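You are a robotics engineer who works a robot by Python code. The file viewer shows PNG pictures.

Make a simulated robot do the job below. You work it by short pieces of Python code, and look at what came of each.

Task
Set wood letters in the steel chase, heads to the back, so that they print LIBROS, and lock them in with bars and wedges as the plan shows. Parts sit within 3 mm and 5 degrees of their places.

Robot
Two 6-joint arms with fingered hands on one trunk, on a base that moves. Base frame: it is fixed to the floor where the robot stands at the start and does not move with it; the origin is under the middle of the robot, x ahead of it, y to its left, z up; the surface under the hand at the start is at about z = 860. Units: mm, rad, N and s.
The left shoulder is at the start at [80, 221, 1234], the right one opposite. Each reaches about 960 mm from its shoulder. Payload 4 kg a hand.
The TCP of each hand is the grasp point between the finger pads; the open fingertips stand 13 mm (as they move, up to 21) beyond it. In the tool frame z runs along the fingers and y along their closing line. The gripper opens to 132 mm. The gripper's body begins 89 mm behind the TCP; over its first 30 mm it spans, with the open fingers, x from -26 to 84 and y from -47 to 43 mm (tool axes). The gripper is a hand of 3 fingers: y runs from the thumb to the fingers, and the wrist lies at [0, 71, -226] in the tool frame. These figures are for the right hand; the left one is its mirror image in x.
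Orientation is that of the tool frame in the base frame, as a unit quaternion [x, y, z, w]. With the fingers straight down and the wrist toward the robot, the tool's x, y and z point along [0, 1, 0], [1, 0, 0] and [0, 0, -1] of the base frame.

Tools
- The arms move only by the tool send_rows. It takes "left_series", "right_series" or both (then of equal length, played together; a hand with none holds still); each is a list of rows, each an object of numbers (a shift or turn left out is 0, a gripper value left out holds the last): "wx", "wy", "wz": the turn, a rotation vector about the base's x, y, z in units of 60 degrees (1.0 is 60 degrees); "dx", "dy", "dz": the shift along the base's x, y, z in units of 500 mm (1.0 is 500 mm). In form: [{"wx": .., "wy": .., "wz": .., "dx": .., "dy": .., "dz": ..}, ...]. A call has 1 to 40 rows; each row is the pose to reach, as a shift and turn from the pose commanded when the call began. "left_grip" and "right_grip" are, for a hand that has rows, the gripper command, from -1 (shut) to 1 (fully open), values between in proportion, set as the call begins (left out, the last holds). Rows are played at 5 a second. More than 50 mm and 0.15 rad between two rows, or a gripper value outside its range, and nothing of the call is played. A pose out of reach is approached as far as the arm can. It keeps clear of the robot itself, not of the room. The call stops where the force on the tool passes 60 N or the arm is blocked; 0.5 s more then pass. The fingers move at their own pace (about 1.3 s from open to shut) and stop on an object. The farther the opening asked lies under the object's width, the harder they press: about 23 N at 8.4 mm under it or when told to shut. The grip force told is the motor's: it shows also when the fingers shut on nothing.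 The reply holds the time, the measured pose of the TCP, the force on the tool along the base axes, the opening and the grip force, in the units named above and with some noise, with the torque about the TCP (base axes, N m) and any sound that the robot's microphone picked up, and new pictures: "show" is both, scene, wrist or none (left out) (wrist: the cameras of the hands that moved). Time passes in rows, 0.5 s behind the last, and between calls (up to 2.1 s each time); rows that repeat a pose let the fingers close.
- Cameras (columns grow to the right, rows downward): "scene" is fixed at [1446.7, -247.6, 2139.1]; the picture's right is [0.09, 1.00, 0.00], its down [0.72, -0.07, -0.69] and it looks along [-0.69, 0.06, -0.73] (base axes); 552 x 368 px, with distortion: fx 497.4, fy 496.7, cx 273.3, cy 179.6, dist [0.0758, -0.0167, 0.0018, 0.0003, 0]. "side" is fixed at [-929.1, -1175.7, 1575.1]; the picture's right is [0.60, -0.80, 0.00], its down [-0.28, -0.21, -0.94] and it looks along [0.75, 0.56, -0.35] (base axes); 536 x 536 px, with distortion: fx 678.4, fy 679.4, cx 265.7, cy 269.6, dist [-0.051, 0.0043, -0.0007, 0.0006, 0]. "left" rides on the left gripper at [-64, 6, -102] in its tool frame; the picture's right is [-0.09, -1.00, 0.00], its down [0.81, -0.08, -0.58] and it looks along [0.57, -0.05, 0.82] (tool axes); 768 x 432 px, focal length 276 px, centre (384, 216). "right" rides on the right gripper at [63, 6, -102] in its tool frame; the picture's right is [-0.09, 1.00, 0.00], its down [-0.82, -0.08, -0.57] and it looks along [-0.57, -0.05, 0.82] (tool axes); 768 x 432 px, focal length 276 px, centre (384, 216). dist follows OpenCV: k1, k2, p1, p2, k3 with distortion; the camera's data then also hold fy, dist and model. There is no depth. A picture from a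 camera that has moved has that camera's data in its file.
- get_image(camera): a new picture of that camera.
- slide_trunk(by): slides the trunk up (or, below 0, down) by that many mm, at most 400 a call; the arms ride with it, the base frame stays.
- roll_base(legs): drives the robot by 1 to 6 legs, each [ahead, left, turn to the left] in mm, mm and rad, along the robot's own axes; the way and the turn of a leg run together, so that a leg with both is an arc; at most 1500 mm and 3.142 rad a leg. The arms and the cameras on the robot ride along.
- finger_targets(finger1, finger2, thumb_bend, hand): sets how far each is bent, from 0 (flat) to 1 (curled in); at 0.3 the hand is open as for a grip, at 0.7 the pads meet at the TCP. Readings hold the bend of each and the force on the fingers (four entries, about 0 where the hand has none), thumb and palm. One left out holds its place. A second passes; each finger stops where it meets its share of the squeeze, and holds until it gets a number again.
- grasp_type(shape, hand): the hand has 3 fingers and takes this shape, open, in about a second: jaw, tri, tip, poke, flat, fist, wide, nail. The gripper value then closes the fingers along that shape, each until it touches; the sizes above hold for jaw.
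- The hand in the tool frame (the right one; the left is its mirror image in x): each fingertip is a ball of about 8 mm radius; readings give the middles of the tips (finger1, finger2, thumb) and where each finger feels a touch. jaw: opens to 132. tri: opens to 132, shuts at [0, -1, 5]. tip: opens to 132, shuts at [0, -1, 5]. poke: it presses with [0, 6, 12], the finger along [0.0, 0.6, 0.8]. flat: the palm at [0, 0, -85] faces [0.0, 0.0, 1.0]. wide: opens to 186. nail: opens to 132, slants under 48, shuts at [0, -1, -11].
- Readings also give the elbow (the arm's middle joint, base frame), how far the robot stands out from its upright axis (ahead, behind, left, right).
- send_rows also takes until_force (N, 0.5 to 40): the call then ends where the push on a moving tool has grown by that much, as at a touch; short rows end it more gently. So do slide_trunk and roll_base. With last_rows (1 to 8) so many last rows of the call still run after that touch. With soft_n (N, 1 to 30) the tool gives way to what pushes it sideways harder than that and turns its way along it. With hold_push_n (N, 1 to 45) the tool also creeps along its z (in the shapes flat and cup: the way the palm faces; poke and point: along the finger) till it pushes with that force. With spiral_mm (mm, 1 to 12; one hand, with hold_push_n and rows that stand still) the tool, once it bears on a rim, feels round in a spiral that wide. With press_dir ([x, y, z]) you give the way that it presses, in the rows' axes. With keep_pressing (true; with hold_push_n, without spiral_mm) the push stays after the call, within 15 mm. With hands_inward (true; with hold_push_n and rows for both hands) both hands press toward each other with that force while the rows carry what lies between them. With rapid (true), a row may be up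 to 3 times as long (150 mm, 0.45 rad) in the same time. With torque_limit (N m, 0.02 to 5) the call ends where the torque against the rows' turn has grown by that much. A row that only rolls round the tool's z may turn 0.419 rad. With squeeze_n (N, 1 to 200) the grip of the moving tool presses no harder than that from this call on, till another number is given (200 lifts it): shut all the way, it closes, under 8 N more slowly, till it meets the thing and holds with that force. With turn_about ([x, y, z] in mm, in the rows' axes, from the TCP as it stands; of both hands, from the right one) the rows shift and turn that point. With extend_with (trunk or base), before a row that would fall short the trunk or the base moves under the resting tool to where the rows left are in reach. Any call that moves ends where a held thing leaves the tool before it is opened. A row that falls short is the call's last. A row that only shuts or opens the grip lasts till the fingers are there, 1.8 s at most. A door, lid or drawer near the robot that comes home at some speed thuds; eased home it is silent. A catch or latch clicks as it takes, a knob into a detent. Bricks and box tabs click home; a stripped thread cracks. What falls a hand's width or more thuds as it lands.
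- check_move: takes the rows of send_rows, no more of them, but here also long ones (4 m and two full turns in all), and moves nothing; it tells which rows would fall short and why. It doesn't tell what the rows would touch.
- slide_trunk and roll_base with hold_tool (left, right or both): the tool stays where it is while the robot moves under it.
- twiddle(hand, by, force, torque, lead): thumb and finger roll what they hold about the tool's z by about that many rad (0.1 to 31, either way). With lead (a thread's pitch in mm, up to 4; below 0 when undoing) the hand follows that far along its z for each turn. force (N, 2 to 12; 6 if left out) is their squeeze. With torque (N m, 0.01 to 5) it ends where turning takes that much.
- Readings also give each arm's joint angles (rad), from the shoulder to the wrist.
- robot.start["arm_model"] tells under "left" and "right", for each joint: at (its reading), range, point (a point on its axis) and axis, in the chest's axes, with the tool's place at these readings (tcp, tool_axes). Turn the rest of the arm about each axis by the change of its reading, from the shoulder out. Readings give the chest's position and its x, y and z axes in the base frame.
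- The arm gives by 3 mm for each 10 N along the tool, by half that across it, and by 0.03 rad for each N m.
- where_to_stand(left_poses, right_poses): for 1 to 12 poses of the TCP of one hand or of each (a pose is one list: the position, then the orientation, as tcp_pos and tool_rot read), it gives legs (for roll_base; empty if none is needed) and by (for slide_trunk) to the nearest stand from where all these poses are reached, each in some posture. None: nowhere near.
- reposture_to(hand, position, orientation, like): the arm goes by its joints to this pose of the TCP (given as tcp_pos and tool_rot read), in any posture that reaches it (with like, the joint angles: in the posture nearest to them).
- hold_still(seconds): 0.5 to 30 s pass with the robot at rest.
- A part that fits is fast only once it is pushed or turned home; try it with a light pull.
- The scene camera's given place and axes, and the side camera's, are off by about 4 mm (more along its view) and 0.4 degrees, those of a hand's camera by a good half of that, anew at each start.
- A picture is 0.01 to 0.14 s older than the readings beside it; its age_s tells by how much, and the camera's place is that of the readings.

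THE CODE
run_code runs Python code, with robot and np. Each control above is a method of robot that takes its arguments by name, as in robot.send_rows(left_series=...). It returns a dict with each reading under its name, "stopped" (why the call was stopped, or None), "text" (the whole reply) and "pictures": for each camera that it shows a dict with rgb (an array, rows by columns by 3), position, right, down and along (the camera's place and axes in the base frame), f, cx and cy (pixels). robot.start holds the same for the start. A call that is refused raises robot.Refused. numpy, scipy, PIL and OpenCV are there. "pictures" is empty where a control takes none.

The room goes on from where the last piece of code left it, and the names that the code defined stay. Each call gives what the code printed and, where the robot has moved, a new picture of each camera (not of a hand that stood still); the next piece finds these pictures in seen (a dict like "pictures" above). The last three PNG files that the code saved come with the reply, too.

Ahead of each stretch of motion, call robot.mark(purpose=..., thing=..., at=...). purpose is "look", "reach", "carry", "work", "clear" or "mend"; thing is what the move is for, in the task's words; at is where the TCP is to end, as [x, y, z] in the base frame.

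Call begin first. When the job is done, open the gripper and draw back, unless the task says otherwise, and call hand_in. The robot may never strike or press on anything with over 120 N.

Request:
begin()

```text
The code runs in /workdir/runs/start0.
time: 0.0
left_tcp_pos: [532.2, 686.5, 843.8]
left_tool_rot: [0.686, 0.685, 0.247, -0.004]
left_wrist_force: [0.6, -0.2, -0.6]
left_wrist_torque: [0.0, 0.0, -0.02]
left_gripper_width: 131.9
left_grip_force: 0.0
left_shape: jaw
left_bend: [0.3, 0.3, 0.3]
left_finger forces: [0.1, 0.1, 0.0, 0.1, 0.0, 0.0]
left_fingertips: [[-12.2, 73.2, 5.1], [11.7, 74.2, 5.5], [-0.2, -75.1, 3.7]]
left_joint angles: [0.716, 0.649, 0.0, 1.354, -0.531, -2.012, -0.82]
left_elbow: [274.8, 387.5, 958.8]
right_tcp_pos: [247.3, -232.9, 1285.8]
right_tool_rot: [0.707, 0.707, -0.001, 0.001]
right_wrist_force: [-0.6, 0.0, 0.4]
right_wrist_torque: [-0.01, 0.03, 0.01]
right_gripper_width: 131.8
right_grip_force: 0.0
right_shape: jaw
right_bend: [0.3, 0.3, 0.3]
right_finger forces: [0.0, 0.0, 0.1, 0.0, 0.0, 0.0]
right_fingertips: [[12.4, 74.0, 4.3], [-12.0, 73.8, 4.6], [-0.5, -74.9, 3.4]]
right_joint angles: [0.056, 1.377, 0.0, 2.299, 0.038, 1.913, -0.031]
right_elbow: [456.4, -242.8, 1196.6]
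trunk travel left (down, up): [-486.0, 354.0]
robot x, y, heading: [-3.7, -0.1, -0.001]
stands out: [616.0, 290.0, 706.0, 295.0]
chest position: [3.7, 1.3, 1233.8]
chest axes: [[1.0, 0.0, -0.0029], [0.0, 1.0, -0.001], [0.0029, 0.001, 1.0]]
at 0 s; pictures: scene, right, left, side
```

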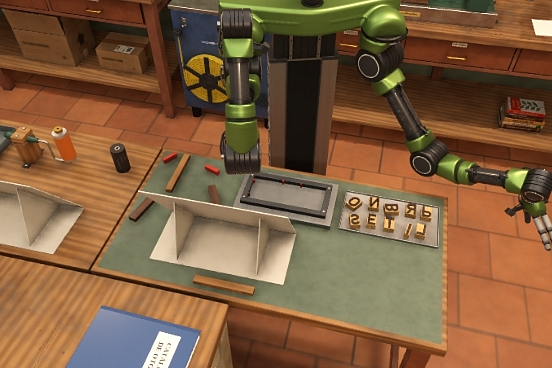

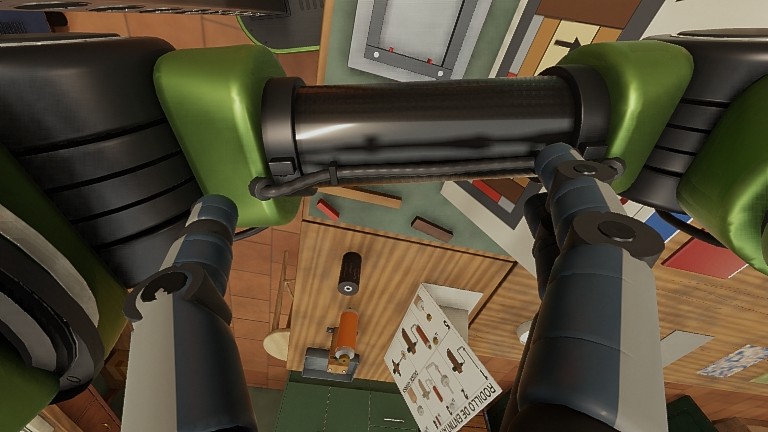

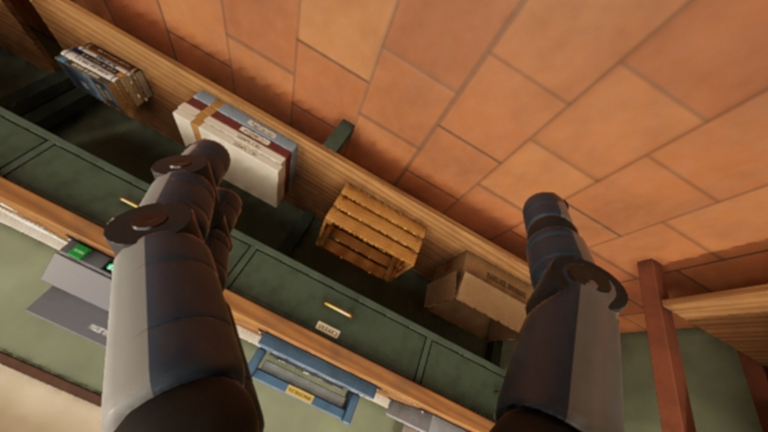

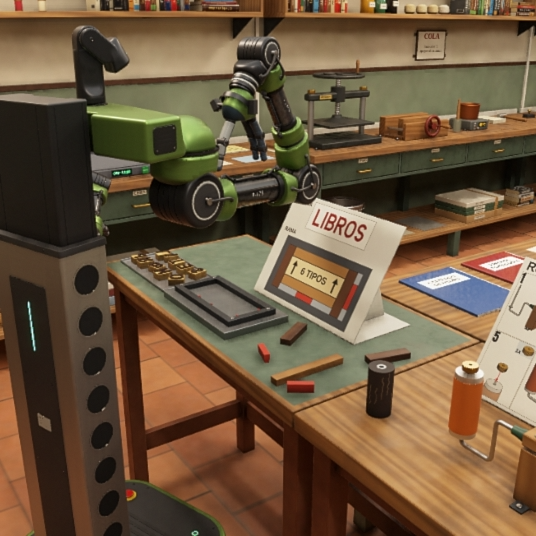

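```python
from PIL import Image
import cv2, json
st=robot.start
print(st.keys())
P=st['pictures']
for k,v in P.items():
    print(k,{a:(b if a!='rgb' else b.shape) for a,b in v.items()})
print(st['arm_model'])
def crop(img,box,s,name):
    im=Image.fromarray(img).crop(box)
    im=im.resize((int(im.width*s),int(im.height*s)),Image.BICUBIC); im.save(name)
crop(P['scene']['rgb'],(100,130,460,310),4,'a.png')
crop(P['side']['rgb'],(100,180,430,420),4,'b.png')
crop(P['right']['rgb'],(290,0,768,300),3,'c.png')
```

```text
dict_keys(['stopped', 'text', 'time', 'left_tcp_pos', 'left_tool_rot', 'left_wrist_force', 'left_wrist_torque', 'left_gripper_width', 'left_grip_force', 'left_shape', 'left_bend', 'left_finger forces', 'left_fingertips', 'left_joint angles', 'left_elbow', 'right_tcp_pos', 'right_tool_rot', 'right_wrist_force', 'right_wrist_torque', 'right_gripper_width', 'right_grip_force', 'right_shape', 'right_bend', 'right_finger forces', 'right_fingertips', 'right_joint angles', 'right_elbow', 'trunk travel left (down, up)', 'robot x, y, heading', 'stands out', 'chest position', 'chest axes', 'pictures', 'arm_model'])
scene {'position': array([1446.7, -247.6, 2139.1]), 'right': array([0.0936, 0.9956, 0.    ]), 'down': array([ 0.722 , -0.0679, -0.6886]), 'along': array([-0.6856,  0.0645, -0.7252]), 'f': 497.4, 'cx': 273.3, 'cy': 179.6, 'fy': 496.7, 'dist': array([ 0.0758, -0.0167,  0.0018,  0.0003,  0.    ]), 'model': 'radial', 'age_s': 0.034, 'rgb': (368, 552, 3)}
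right {'position': array([ 253.1, -168.2, 1388.6]), 'right': array([ 9.957e-01, -9.240e-02,  5.000e-04]), 'down': array([-0.0758, -0.8137,  0.5763]), 'along': array([-0.0529, -0.574 , -0.8172]), 'f': 276.4, 'cx': 384.0, 'cy': 216.0, 'age_s': 0.039, 'rgb': (432, 768, 3)}
left {'position': array([507.6, 591. , 913.2]), 'right': array([-0.9306, -0.0246, -0.3651]), 'down': array([-0.3135,  0.5684,  0.7607]), 'along': array([ 0.1888,  0.8224, -0.5367]), 'f': 276.4, 'cx': 384.0, 'cy': 216.0, 'age_s': 0.029, 'rgb': (432, 768, 3)}
side {'position': array([ -929.1, -1175.7,  1575.1]), 'right': array([ 0.599 , -0.8008,  0.    ]), 'down': array([-0.2781, -0.208 , -0.9377]), 'along': array([ 0.7509,  0.5617, -0.3473]), 'f': 678.4, 'cx': 265.7, 'cy': 269.6, 'fy': 679.4, 'dist': array([-0.051 ,  0.0043, -0.0007,  0.0006,  0.    ]), 'model': 'radial', 'age_s': 0.033, 'rgb': (536, 536, 3)}
{'left': {'at': [0.71576, 0.64926, 0.0, 1.35472, -0.52988, -2.01271, -0.82013], 'range': [[-1.8675, 1.8675], [-1.15192, 2.16421], [0.0, 0.0], [0.03491, 2.56563], [-2.86234, 2.86234], [-2.00713, 2.00713], [-3.00197, 3.00197]], 'point': [[76.1, 219.5, 104.2], [76.4, 219.6, 0.6], [128.0, 264.3, -88.8], [271.1, 388.5, -274.4], [358.1, 464.1, -262.6], [517.1, 602.5, -164.4], [493.1, 623.9, -226.6]], 'axis': [[-0.0029, -0.001, 1.0], [0.6561, -0.7546, 0.0011], [0.0, 0.0, 0.0], [0.6561, -0.7546, 0.0011], [-0.6837, -0.5951, -0.4223], [0.7276, -0.5116, -0.4571], [0.343, -0.3058, 0.8882]], 'slides': [False, False, False, False, False, False, False], 'tcp': [527.4, 685.0, -385.7], 'tool_axes': [[-0.0618, 0.9361, 0.3462], [0.9385, -0.0635, 0.3394], [0.3397, 0.3458, -0.8746]]}, 'right': {'at': [0.05672, 1.37637, 0.0, 2.29842, 0.03857, 1.91253, -0.03054], 'range': [[-1.8675, 1.8675], [-1.15192, 2.16421], [0.0, 0.0],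 [0.03491, 2.56563], [-2.86234, 2.86234], [-2.00713, 2.00713], [-3.00197, 3.00197]], 'point': [[76.1, -222.2, 103.7], [76.4, -222.1, 0.1], [186.7, -228.3, -21.3], [451.2, -243.3, -34.0], [428.0, -242.1, 79.5], [309.4, -235.6, 279.4], [264.6, -235.6, 225.6]], 'axis': [[0.0029, 0.001, -1.0], [-0.0567, -0.9984, -0.0012], [0.0, 0.0, 0.0], [-0.0567, -0.9984, -0.0012], [-0.5099, 0.028, 0.8598], [-0.0235, -0.9996, 0.0186], [-0.6392, 0.0007, -0.769]], 'slides': [False, False, False, False, False, False, False], 'tcp': [239.7, -235.4, 53.5], 'tool_axes': [[0.0, 1.0, 0.001], [1.0, 0.0, 0.0047], [0.0047, 0.001, -1.0]]}}
at 0 s; pictures: a.png, b.png, c.png
```

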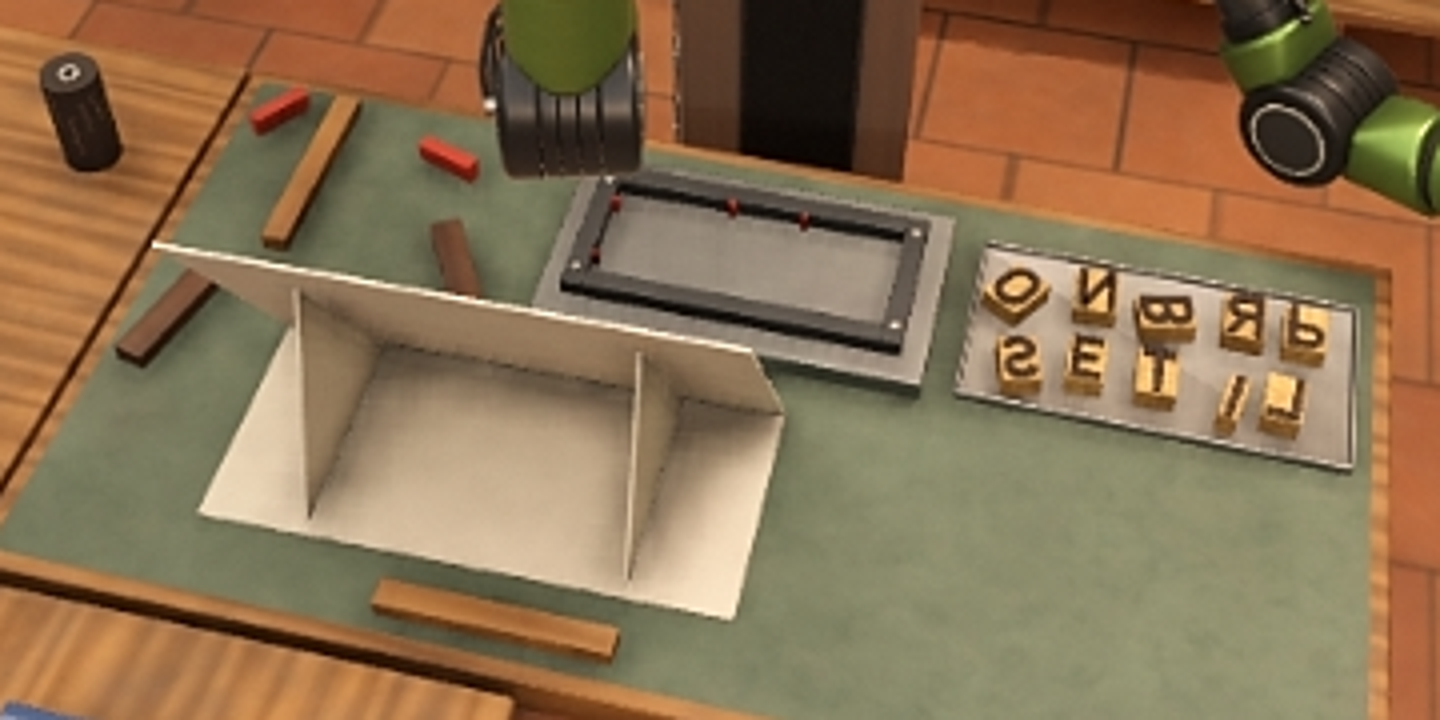

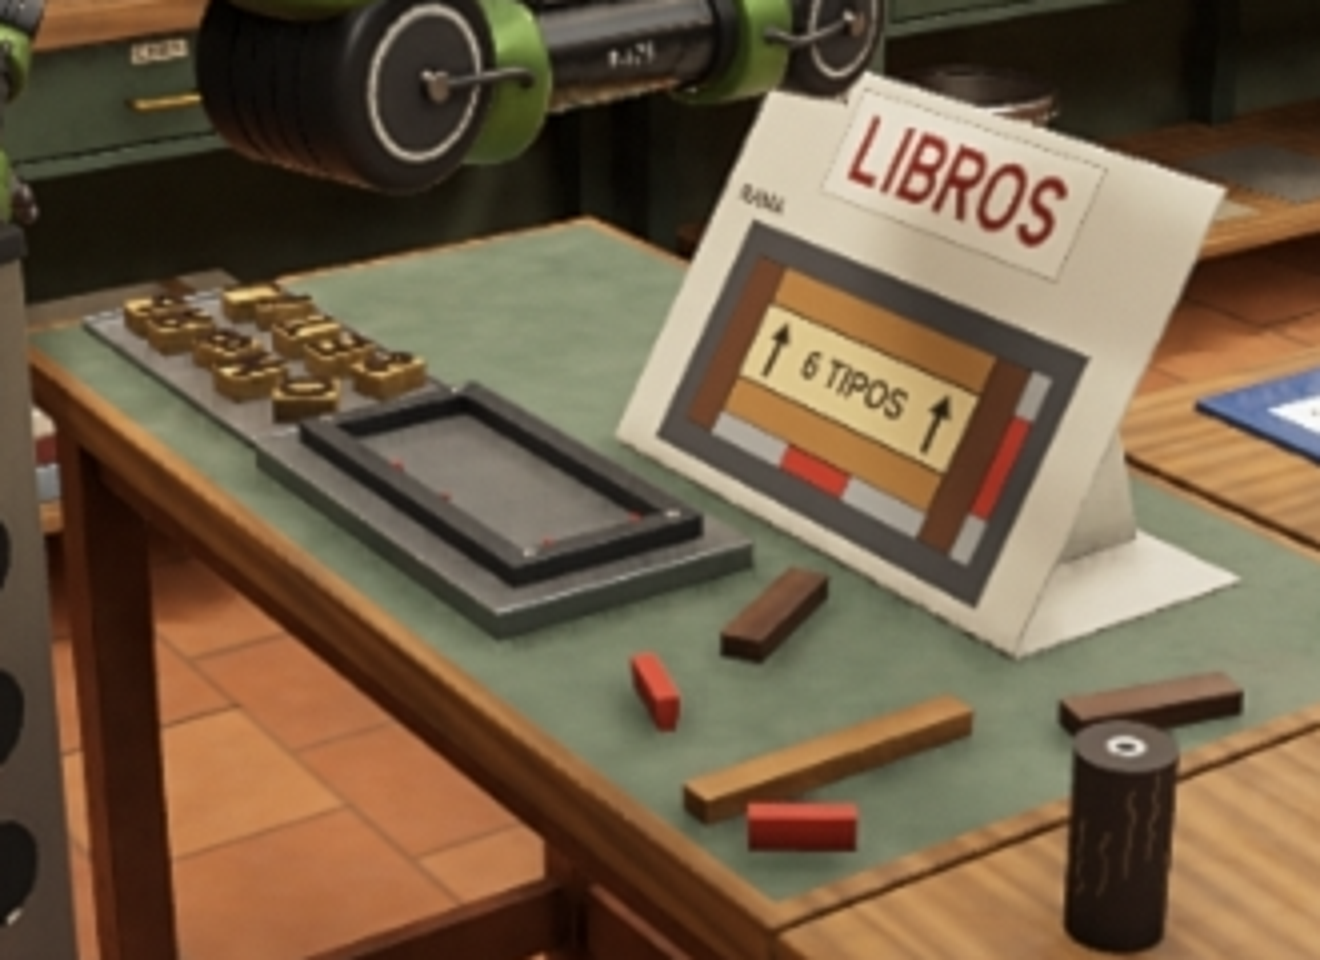

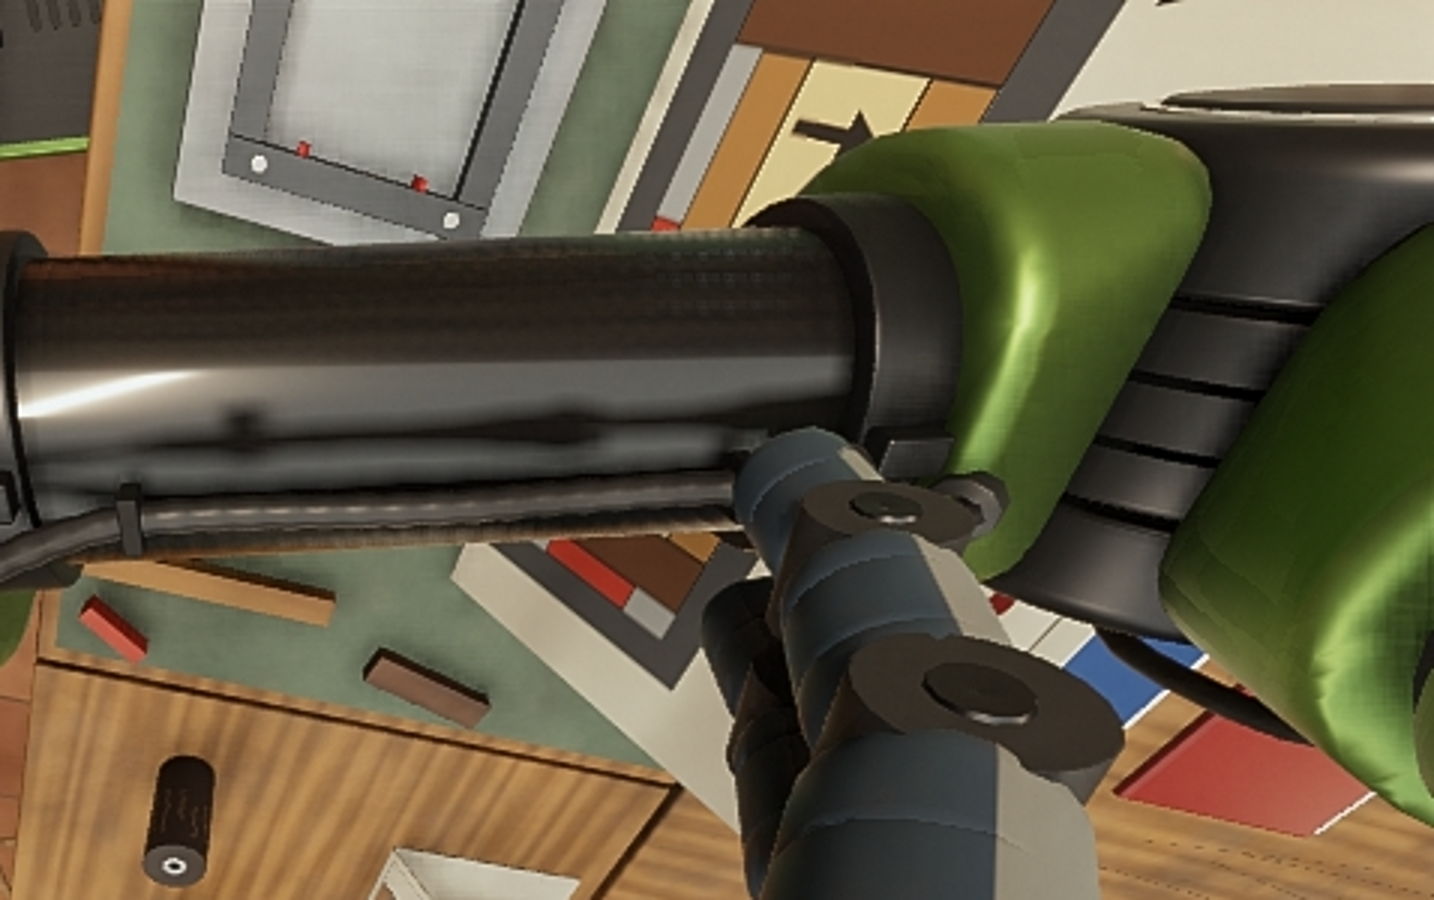

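```python
import time
from scipy.spatial.transform import Rotation as R
def proj(c,Pw):
    Pw=np.asarray(Pw,float); d=Pw-np.asarray(c['position'])
    x=d@np.asarray(c['right']); y=d@np.asarray(c['down']); z=d@np.asarray(c['along'])
    x=x/z;y=y/z
    if 'dist' in c and c['dist'] is not None:
        k1,k2,p1,p2,k3=c['dist']; r2=x*x+y*y; f=1+k1*r2+k2*r2**2+k3*r2**3
        x,y=x*f+2*p1*x*y+p2*(r2+2*x*x), y*f+p1*(r2+2*y*y)+2*p2*x*y
    return np.stack([c['cx']+c['f']*x, c['cy']+c.get('fy',c['f'])*y],-1)
def ray(c,uv):
    u,v=uv
    K=np.array([[c['f'],0,c['cx']],[0,c.get('fy',c['f']),c['cy']],[0,0,1.]])
    D=np.asarray(c['dist']) if 'dist' in c else np.zeros(5)
    x,y=cv2.undistortPoints(np.array([[[u,v]]],float),K,D)[0,0]
    d=x*np.asarray(c['right'])+y*np.asarray(c['down'])+np.asarray(c['along'])
    return np.asarray(c['position'],float),d/np.linalg.norm(d)
def onz(c,uv,z):
    o,d=ray(c,uv); return o+d*(z-o[2])/d[2]
def tri(*cs):
    A=np.zeros((3,3));b=np.zeros(3)
    for c,uv in cs:
        o,d=ray(c,uv); M=np.eye(3)-np.outer(d,d); A+=M;b+=M@o
    p=np.linalg.solve(A,b)
    return p,[np.round(proj(c,p)-np.array(uv),1) for c,uv in cs]
def ortho(c,z,x0,x1,y0,y1,s=2,name=None,grid=50,img=None):
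    # top view as the robot sees it: up=+x, left=+y
    H=int((x1-x0)*s);W=int((y1-y0)*s)
    xs=x1-(np.arange(H)+.5)/s; ys=y1-(np.arange(W)+.5)/s
    X,Y=np.meshgrid(xs,ys,indexing='ij')
    uv=proj(c,np.stack([X,Y,np.full_like(X,z)],-1)).astype(np.float32)
    src=c['rgb'] if img is None else img
    o=cv2.remap(np.ascontiguousarray(src),uv[...,0]-OFF,uv[...,1]-OFF,cv2.INTER_CUBIC)
    o=np.ascontiguousarray(np.clip(o,0,255).astype(np.uint8))
    if grid:
        ov=o.copy()
        for x in np.arange(np.ceil(x0/grid)*grid,x1,grid):
            r=int(round((x1-x)*s-.5)); cv2.line(ov,(0,r),(W,r),(0,255,255),1); cv2.putText(o,str(int(x)),(2,r-2),0,.45,(255,255,0),1);cv2.putText(ov,str(int(x)),(2,r-2),0,.45,(255,255,0),1)
        for y in np.arange(np.ceil(y0/grid)*grid,y1,grid):
            r=int(round((y1-y)*s-.5)); cv2.line(ov,(r,0),(r,H),(0,255,255),1); cv2.putText(o,str(int(y)),(r+2,12),0,.45,(255,255,0),1);cv2.putText(ov,str(int(y)),(r+2,12),0,.45,(255,255,0),1)
        o=cv2.addWeighted(o,.7,ov,.3,0)
    if name: Image.fromarray(o).save(name)
    return o
OFF=0.5
def avg(cam,n=8):
    L=[]
    for i in range(n):
        r=robot.get_image(camera=cam); c=r['pictures'][cam]; L.append(c['rgb'].astype(np.float32))
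    c=dict(c); c['rgb']=np.clip(np.mean(L,0)+.5,0,255).astype(np.uint8); c['sd']=float(np.std(L,0).mean())
    return c
r=robot.get_image(camera='scene'); print(r['text'])
S0=avg('scene',12); D0=avg('side',12); R0=avg('right',6); print(S0['sd'],D0['sd'])
print(robot.get_image(camera='scene')['text'])
ortho(S0,860,200,850,-650,400,1.4,'a.png')
ortho(D0,860,200,850,-650,400,1.4,'b.png')
crop(S0['rgb'],(330,180,450,255),12,'c.png')
```

```text
taken
0.773624062538147 0.7168033719062805
taken
at 0 s; pictures: a.png, b.png, c.png
```

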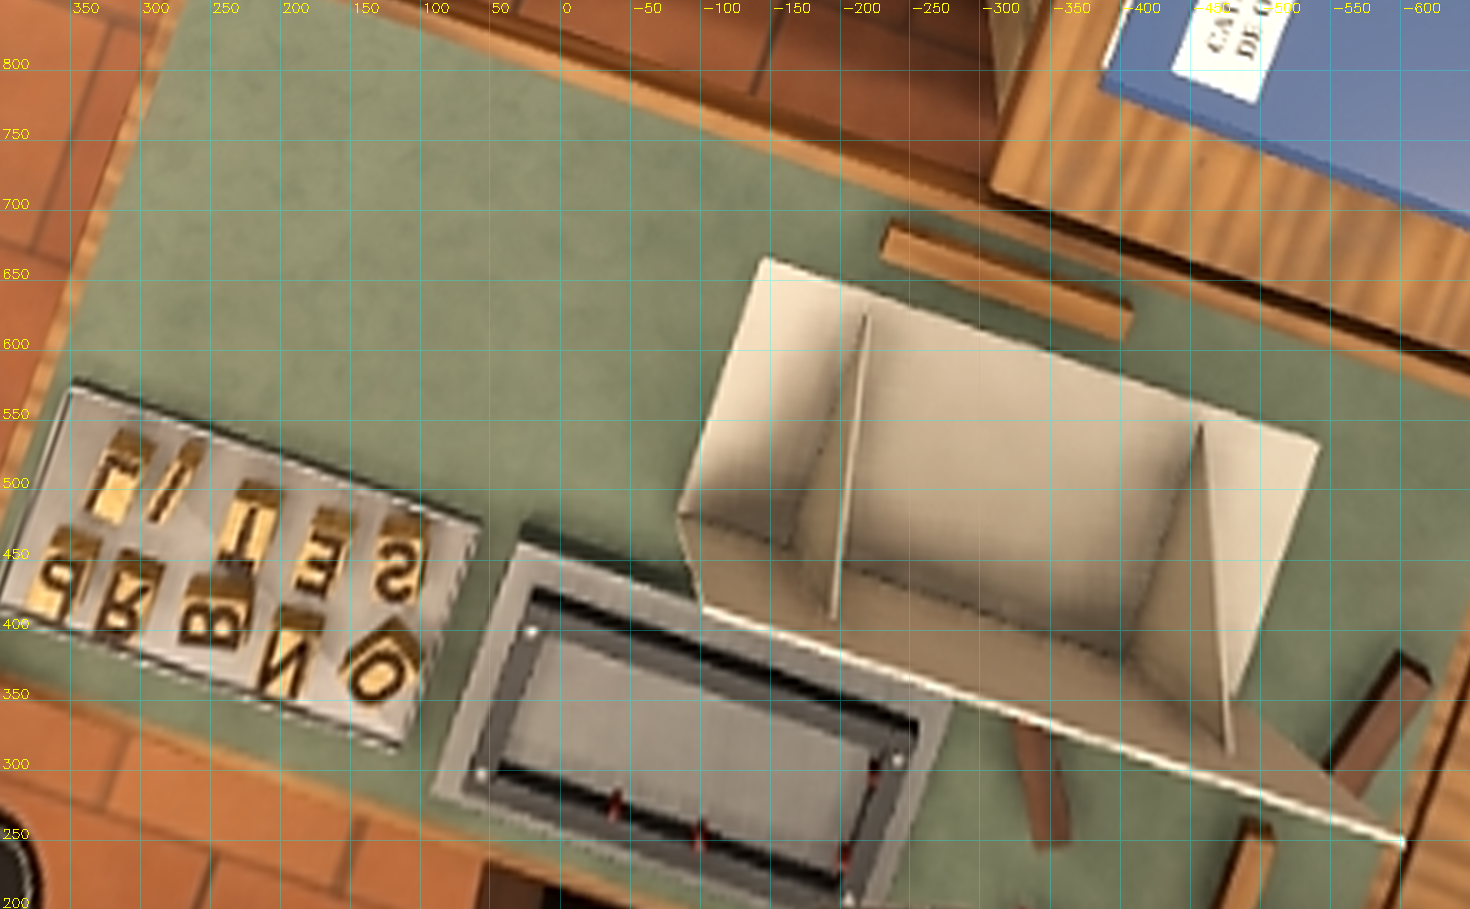

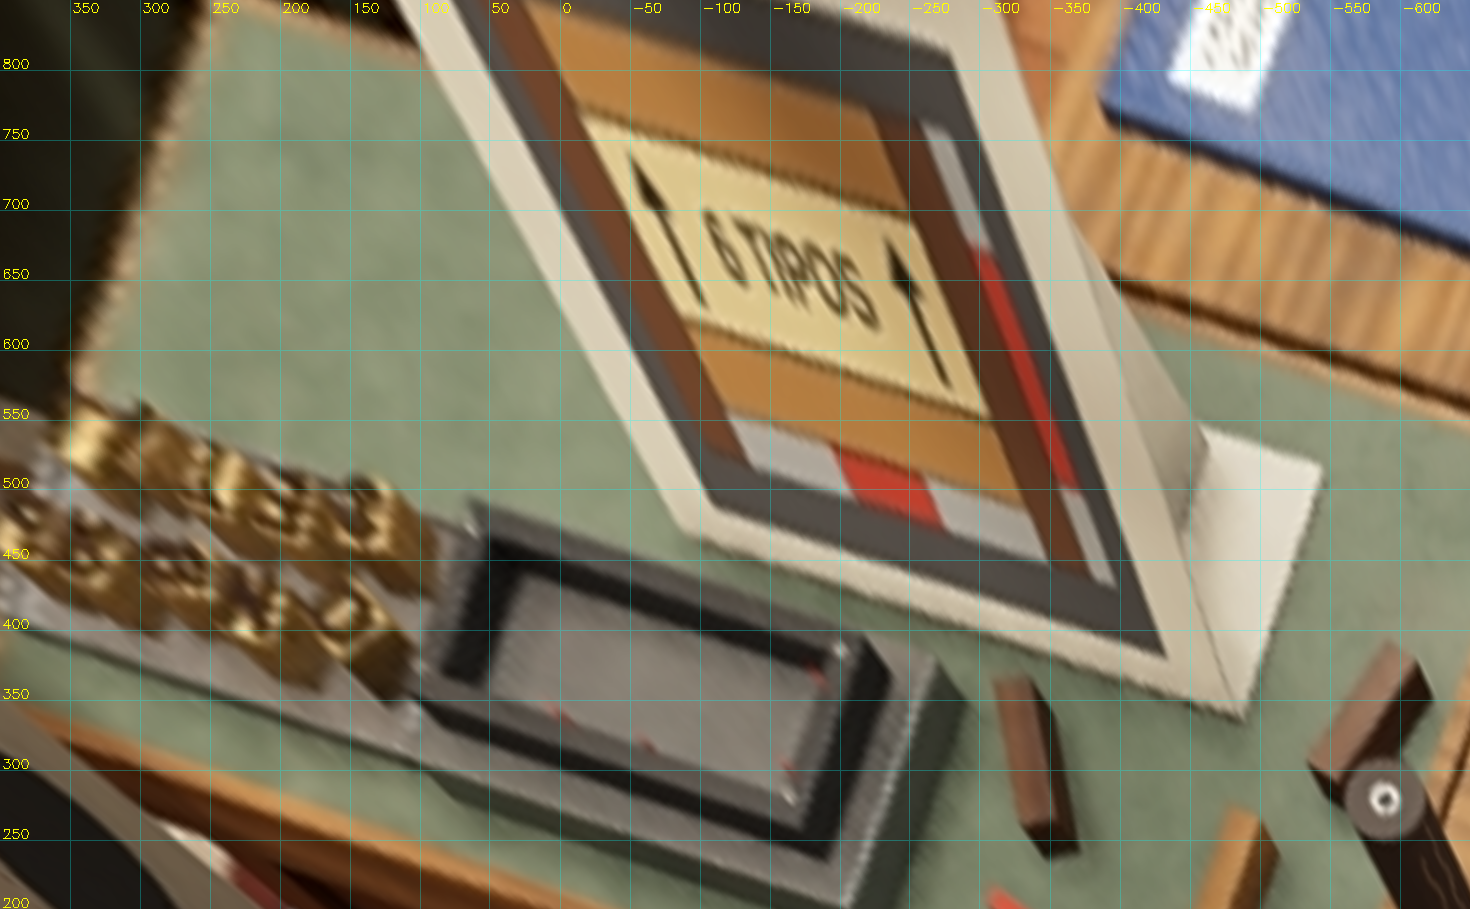

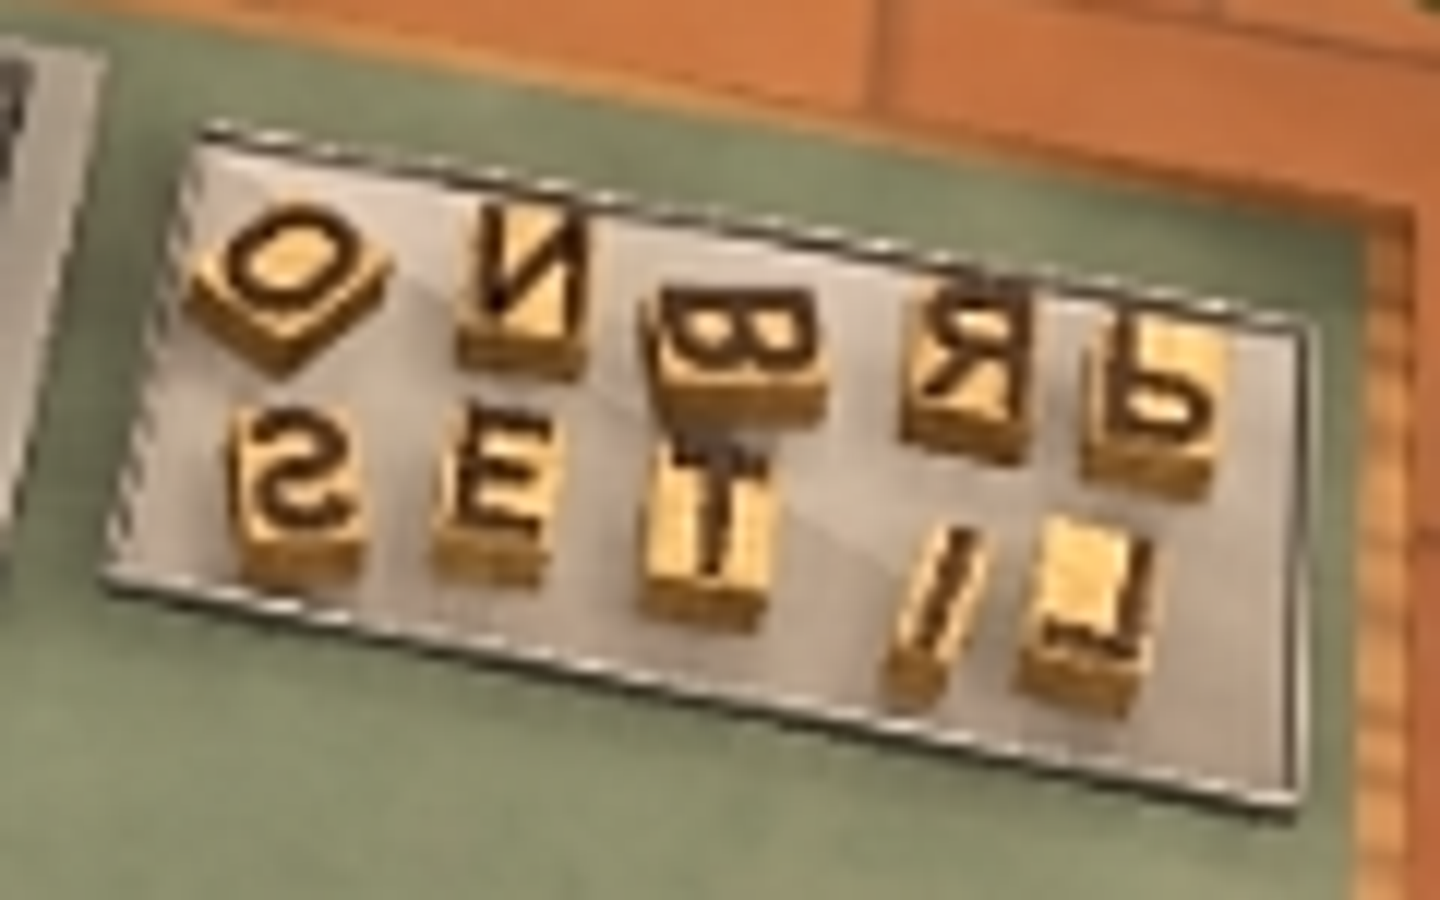

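```python
def cropg(img,box,s,name,step=10):
    x0,y0,x1,y1=box
    im=np.array(Image.fromarray(img).crop(box).resize((int((x1-x0)*s),int((y1-y0)*s)),Image.BICUBIC))
    ov=im.copy()
    for x in range(int(np.ceil(x0/step)*step),x1,step):
        r=int((x-x0)*s); cv2.line(ov,(r,0),(r,im.shape[0]),(0,255,255),1)
    for y in range(int(np.ceil(y0/step)*step),y1,step):
        r=int((y-y0)*s); cv2.line(ov,(0,r),(im.shape[1],r),(0,255,255),1)
    im=cv2.addWeighted(im,.8,ov,.2,0)
    for x in range(int(np.ceil(x0/step)*step),x1,step):
        cv2.putText(im,str(x),(int((x-x0)*s)+2,12),0,.42,(255,255,0),1)
    for y in range(int(np.ceil(y0/step)*step),y1,step):
        cv2.putText(im,str(y),(2,int((y-y0)*s)-2),0,.42,(255,255,0),1)
    if name: Image.fromarray(im).save(name)
    return im
cropg(D0['rgb'],(240,190,420,355),7,'a.png')
cropg(S0['rgb'],(220,160,350,240),11,'b.png')
cropg(D0['rgb'],(150,260,300,350),10,'c.png')
```

```text
at 0 s; pictures: a.png, b.png, c.png
```

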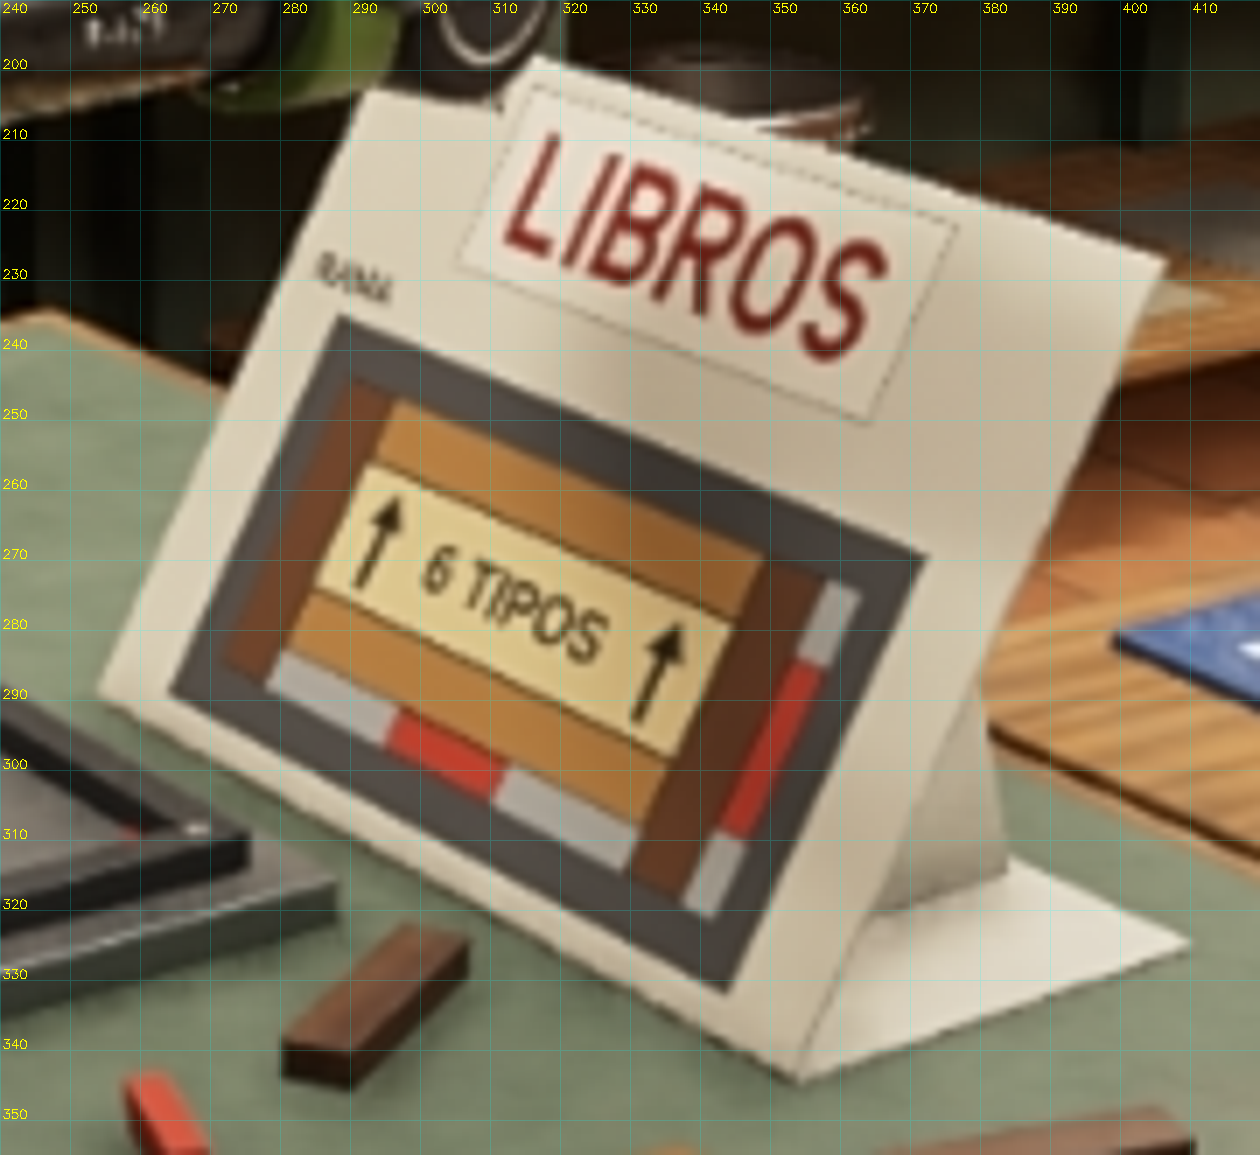

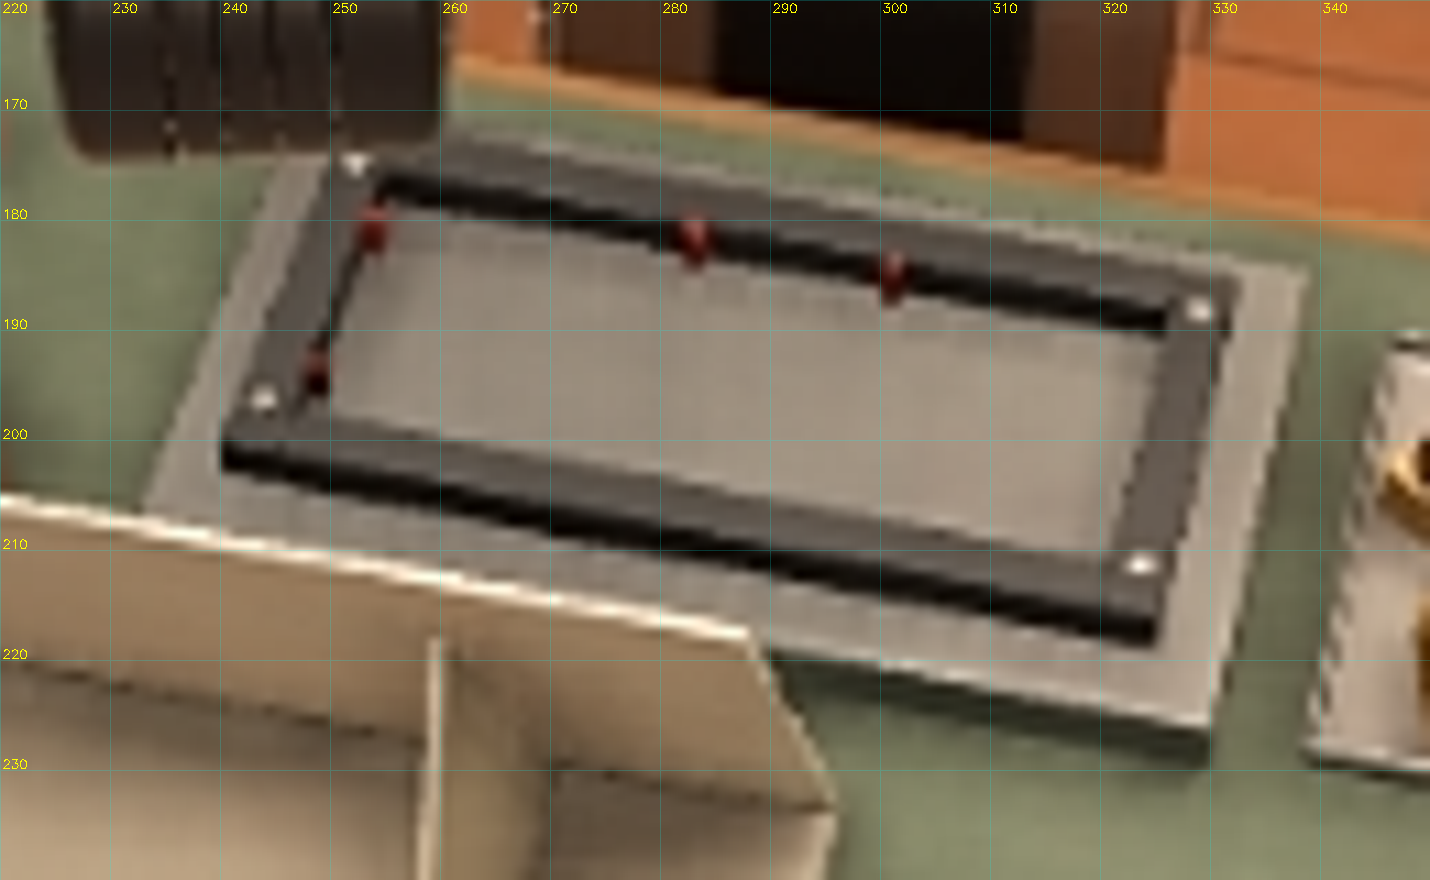

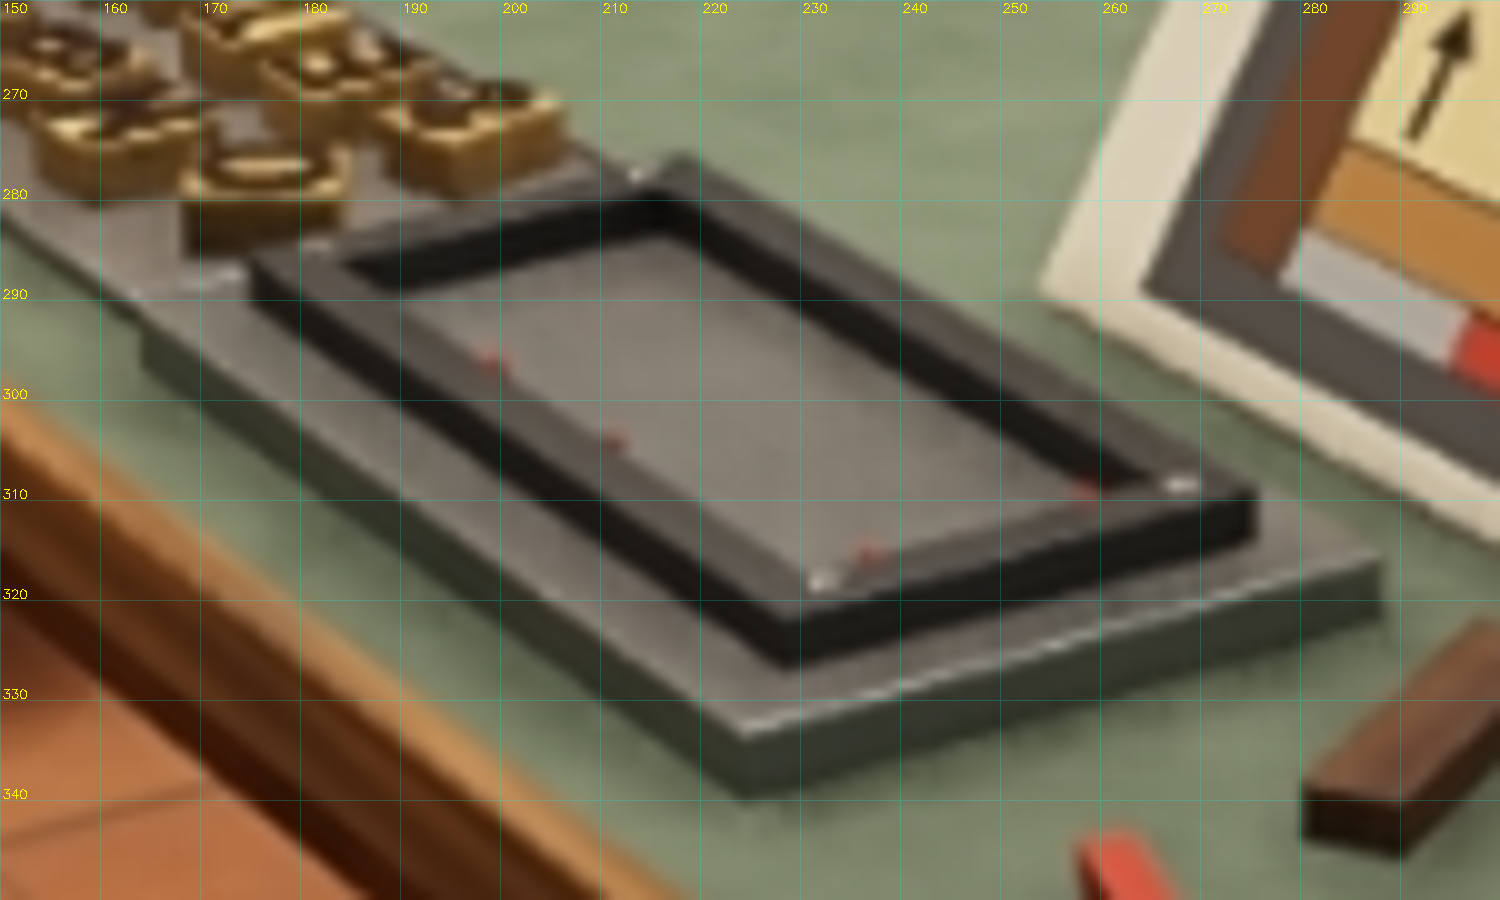

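```python
np.set_printoptions(precision=2,suppress=True,linewidth=150)
cropg(R0['rgb'],(330,0,500,100),8,'c.png')
pts={'front-right rivet':[(S0,(252.3,174.7)),(D0,(232.3,318.1)),(R0,(290+258/3,163/3))],
'back-right rivet':[(S0,(244,196.3)),(D0,(268,308.5)),(R0,(290+451/3,219/3))],
'back-left rivet':[(S0,(323.7,211.3)),(D0,(213.6,277.5))],
'pin r back':[(S0,(248.9,192.7)),(D0,(258.8,309.3)),(R0,(290+421/3,183/3))],
'pin r front':[(S0,(254,179.6)),(D0,(237,315.6)),(R0,(290+304/3,148/3))],
'pin f r':[(S0,(283.3,180.6)),(D0,(211.3,304.3))],
'pin f l':[(S0,(301.2,184)),(D0,(199.3,296.2))],
'plan top right':[(S0,(138.3,191)),(D0,(406.7,227))],
'plan base br':[(S0,(149.7,258.3)),(D0,(410,324.6))],
'plan base fl':[(S0,(296,233.5)),(D0,(253.8,289))],
}
for k,v in pts.items():
    print(k,*tri(*v))
    if len(v)==3: print('   scene+right',*tri(v[0],v[2]),'side+right',*tri(v[1],v[2]))
src=np.float32([[288.2,234.8],[372.7,269.3],[343.8,332],[263.9,288.8]])
W,H=270*4,140*4
M=cv2.getPerspectiveTransform(src-.5,np.float32([[100,100],[100+W,100],[100+W,100+H],[100,100+H]]))
Image.fromarray(cv2.warpPerspective(D0['rgb'],M,(W+200,H+200),flags=cv2.INTER_CUBIC)).save('a.png')
ortho(S0,870,80,700,-680,-200,2.2,'b.png')
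```

```text
front-right rivet [ 234.75 -207.2   889.22] [array([0.1, 0. ]), array([ 1.3, -0.1]), array([-1.6, -1.5])]
   scene+right [ 237.13 -208.33  892.  ] [array([-0.2, -0. ]), array([-0. , -0.6])] side+right [ 234.85 -207.07  889.1 ] [array([ 1.3, -0.1]), array([-1.5, -1.6])]
back-right rivet [ 334.56 -242.01  890.23] [array([-0.1,  0.2]), array([ 1.4, -0.6]), array([-1.9, -1.8])]
   scene+right [ 337.14 -242.97  894.37] [array([-0.4, -0.1]), array([ 0.1, -0.9])] side+right [ 335.04 -242.11  889.57] [array([ 1.5, -0.4]), array([-1.7, -1.8])]
back-left rivet [419.16  15.69 886.37] [array([ 0.3, -0.3]), array([0.4, 0.2])]
pin r back [ 318.8  -224.32  888.74] [array([0. , 0.2]), array([ 1.2, -0.5]), array([-1.9, -1.4])]
   scene+right [ 321.26 -225.21  892.81] [array([-0.2, -0. ]), array([ 0.1, -0.6])] side+right [ 319.52 -224.12  887.78] [array([ 1.3, -0.3]), array([-1.5, -1.6])]
pin r front [ 258.25 -202.91  887.17] [array([0.1, 0.3]), array([ 1.3, -0.4]), array([-2.1, -1.4])]
   scene+right [ 261.39 -203.94  892.1 ] [array([-0.2, -0. ]), array([ 0. , -0.6])] side+right [ 259.08 -202.56  885.96] [array([ 1.4, -0.1]), array([-1.6, -1.8])]
pin f r [ 271.   -102.64  886.46] [array([-0.1,  0.1]), array([-0.2, -0.1])]
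pin f l [292.41 -42.58 886.57] [array([0., 0.]), array([-0., -0.])]
plan top right [ 488.17 -530.01 1117.44] [array([ 0.6, -0.2]), array([0.7, 0.1])]
plan base br [ 528.37 -541.32  854.47] [array([ 0.8, -0.3]), array([0.9, 0.1])]
plan base fl [478.31 -82.14 856.06] [array([ 0.3, -0.2]), array([0.4, 0.2])]
at 0 s; pictures: c.png, a.png, b.png
```

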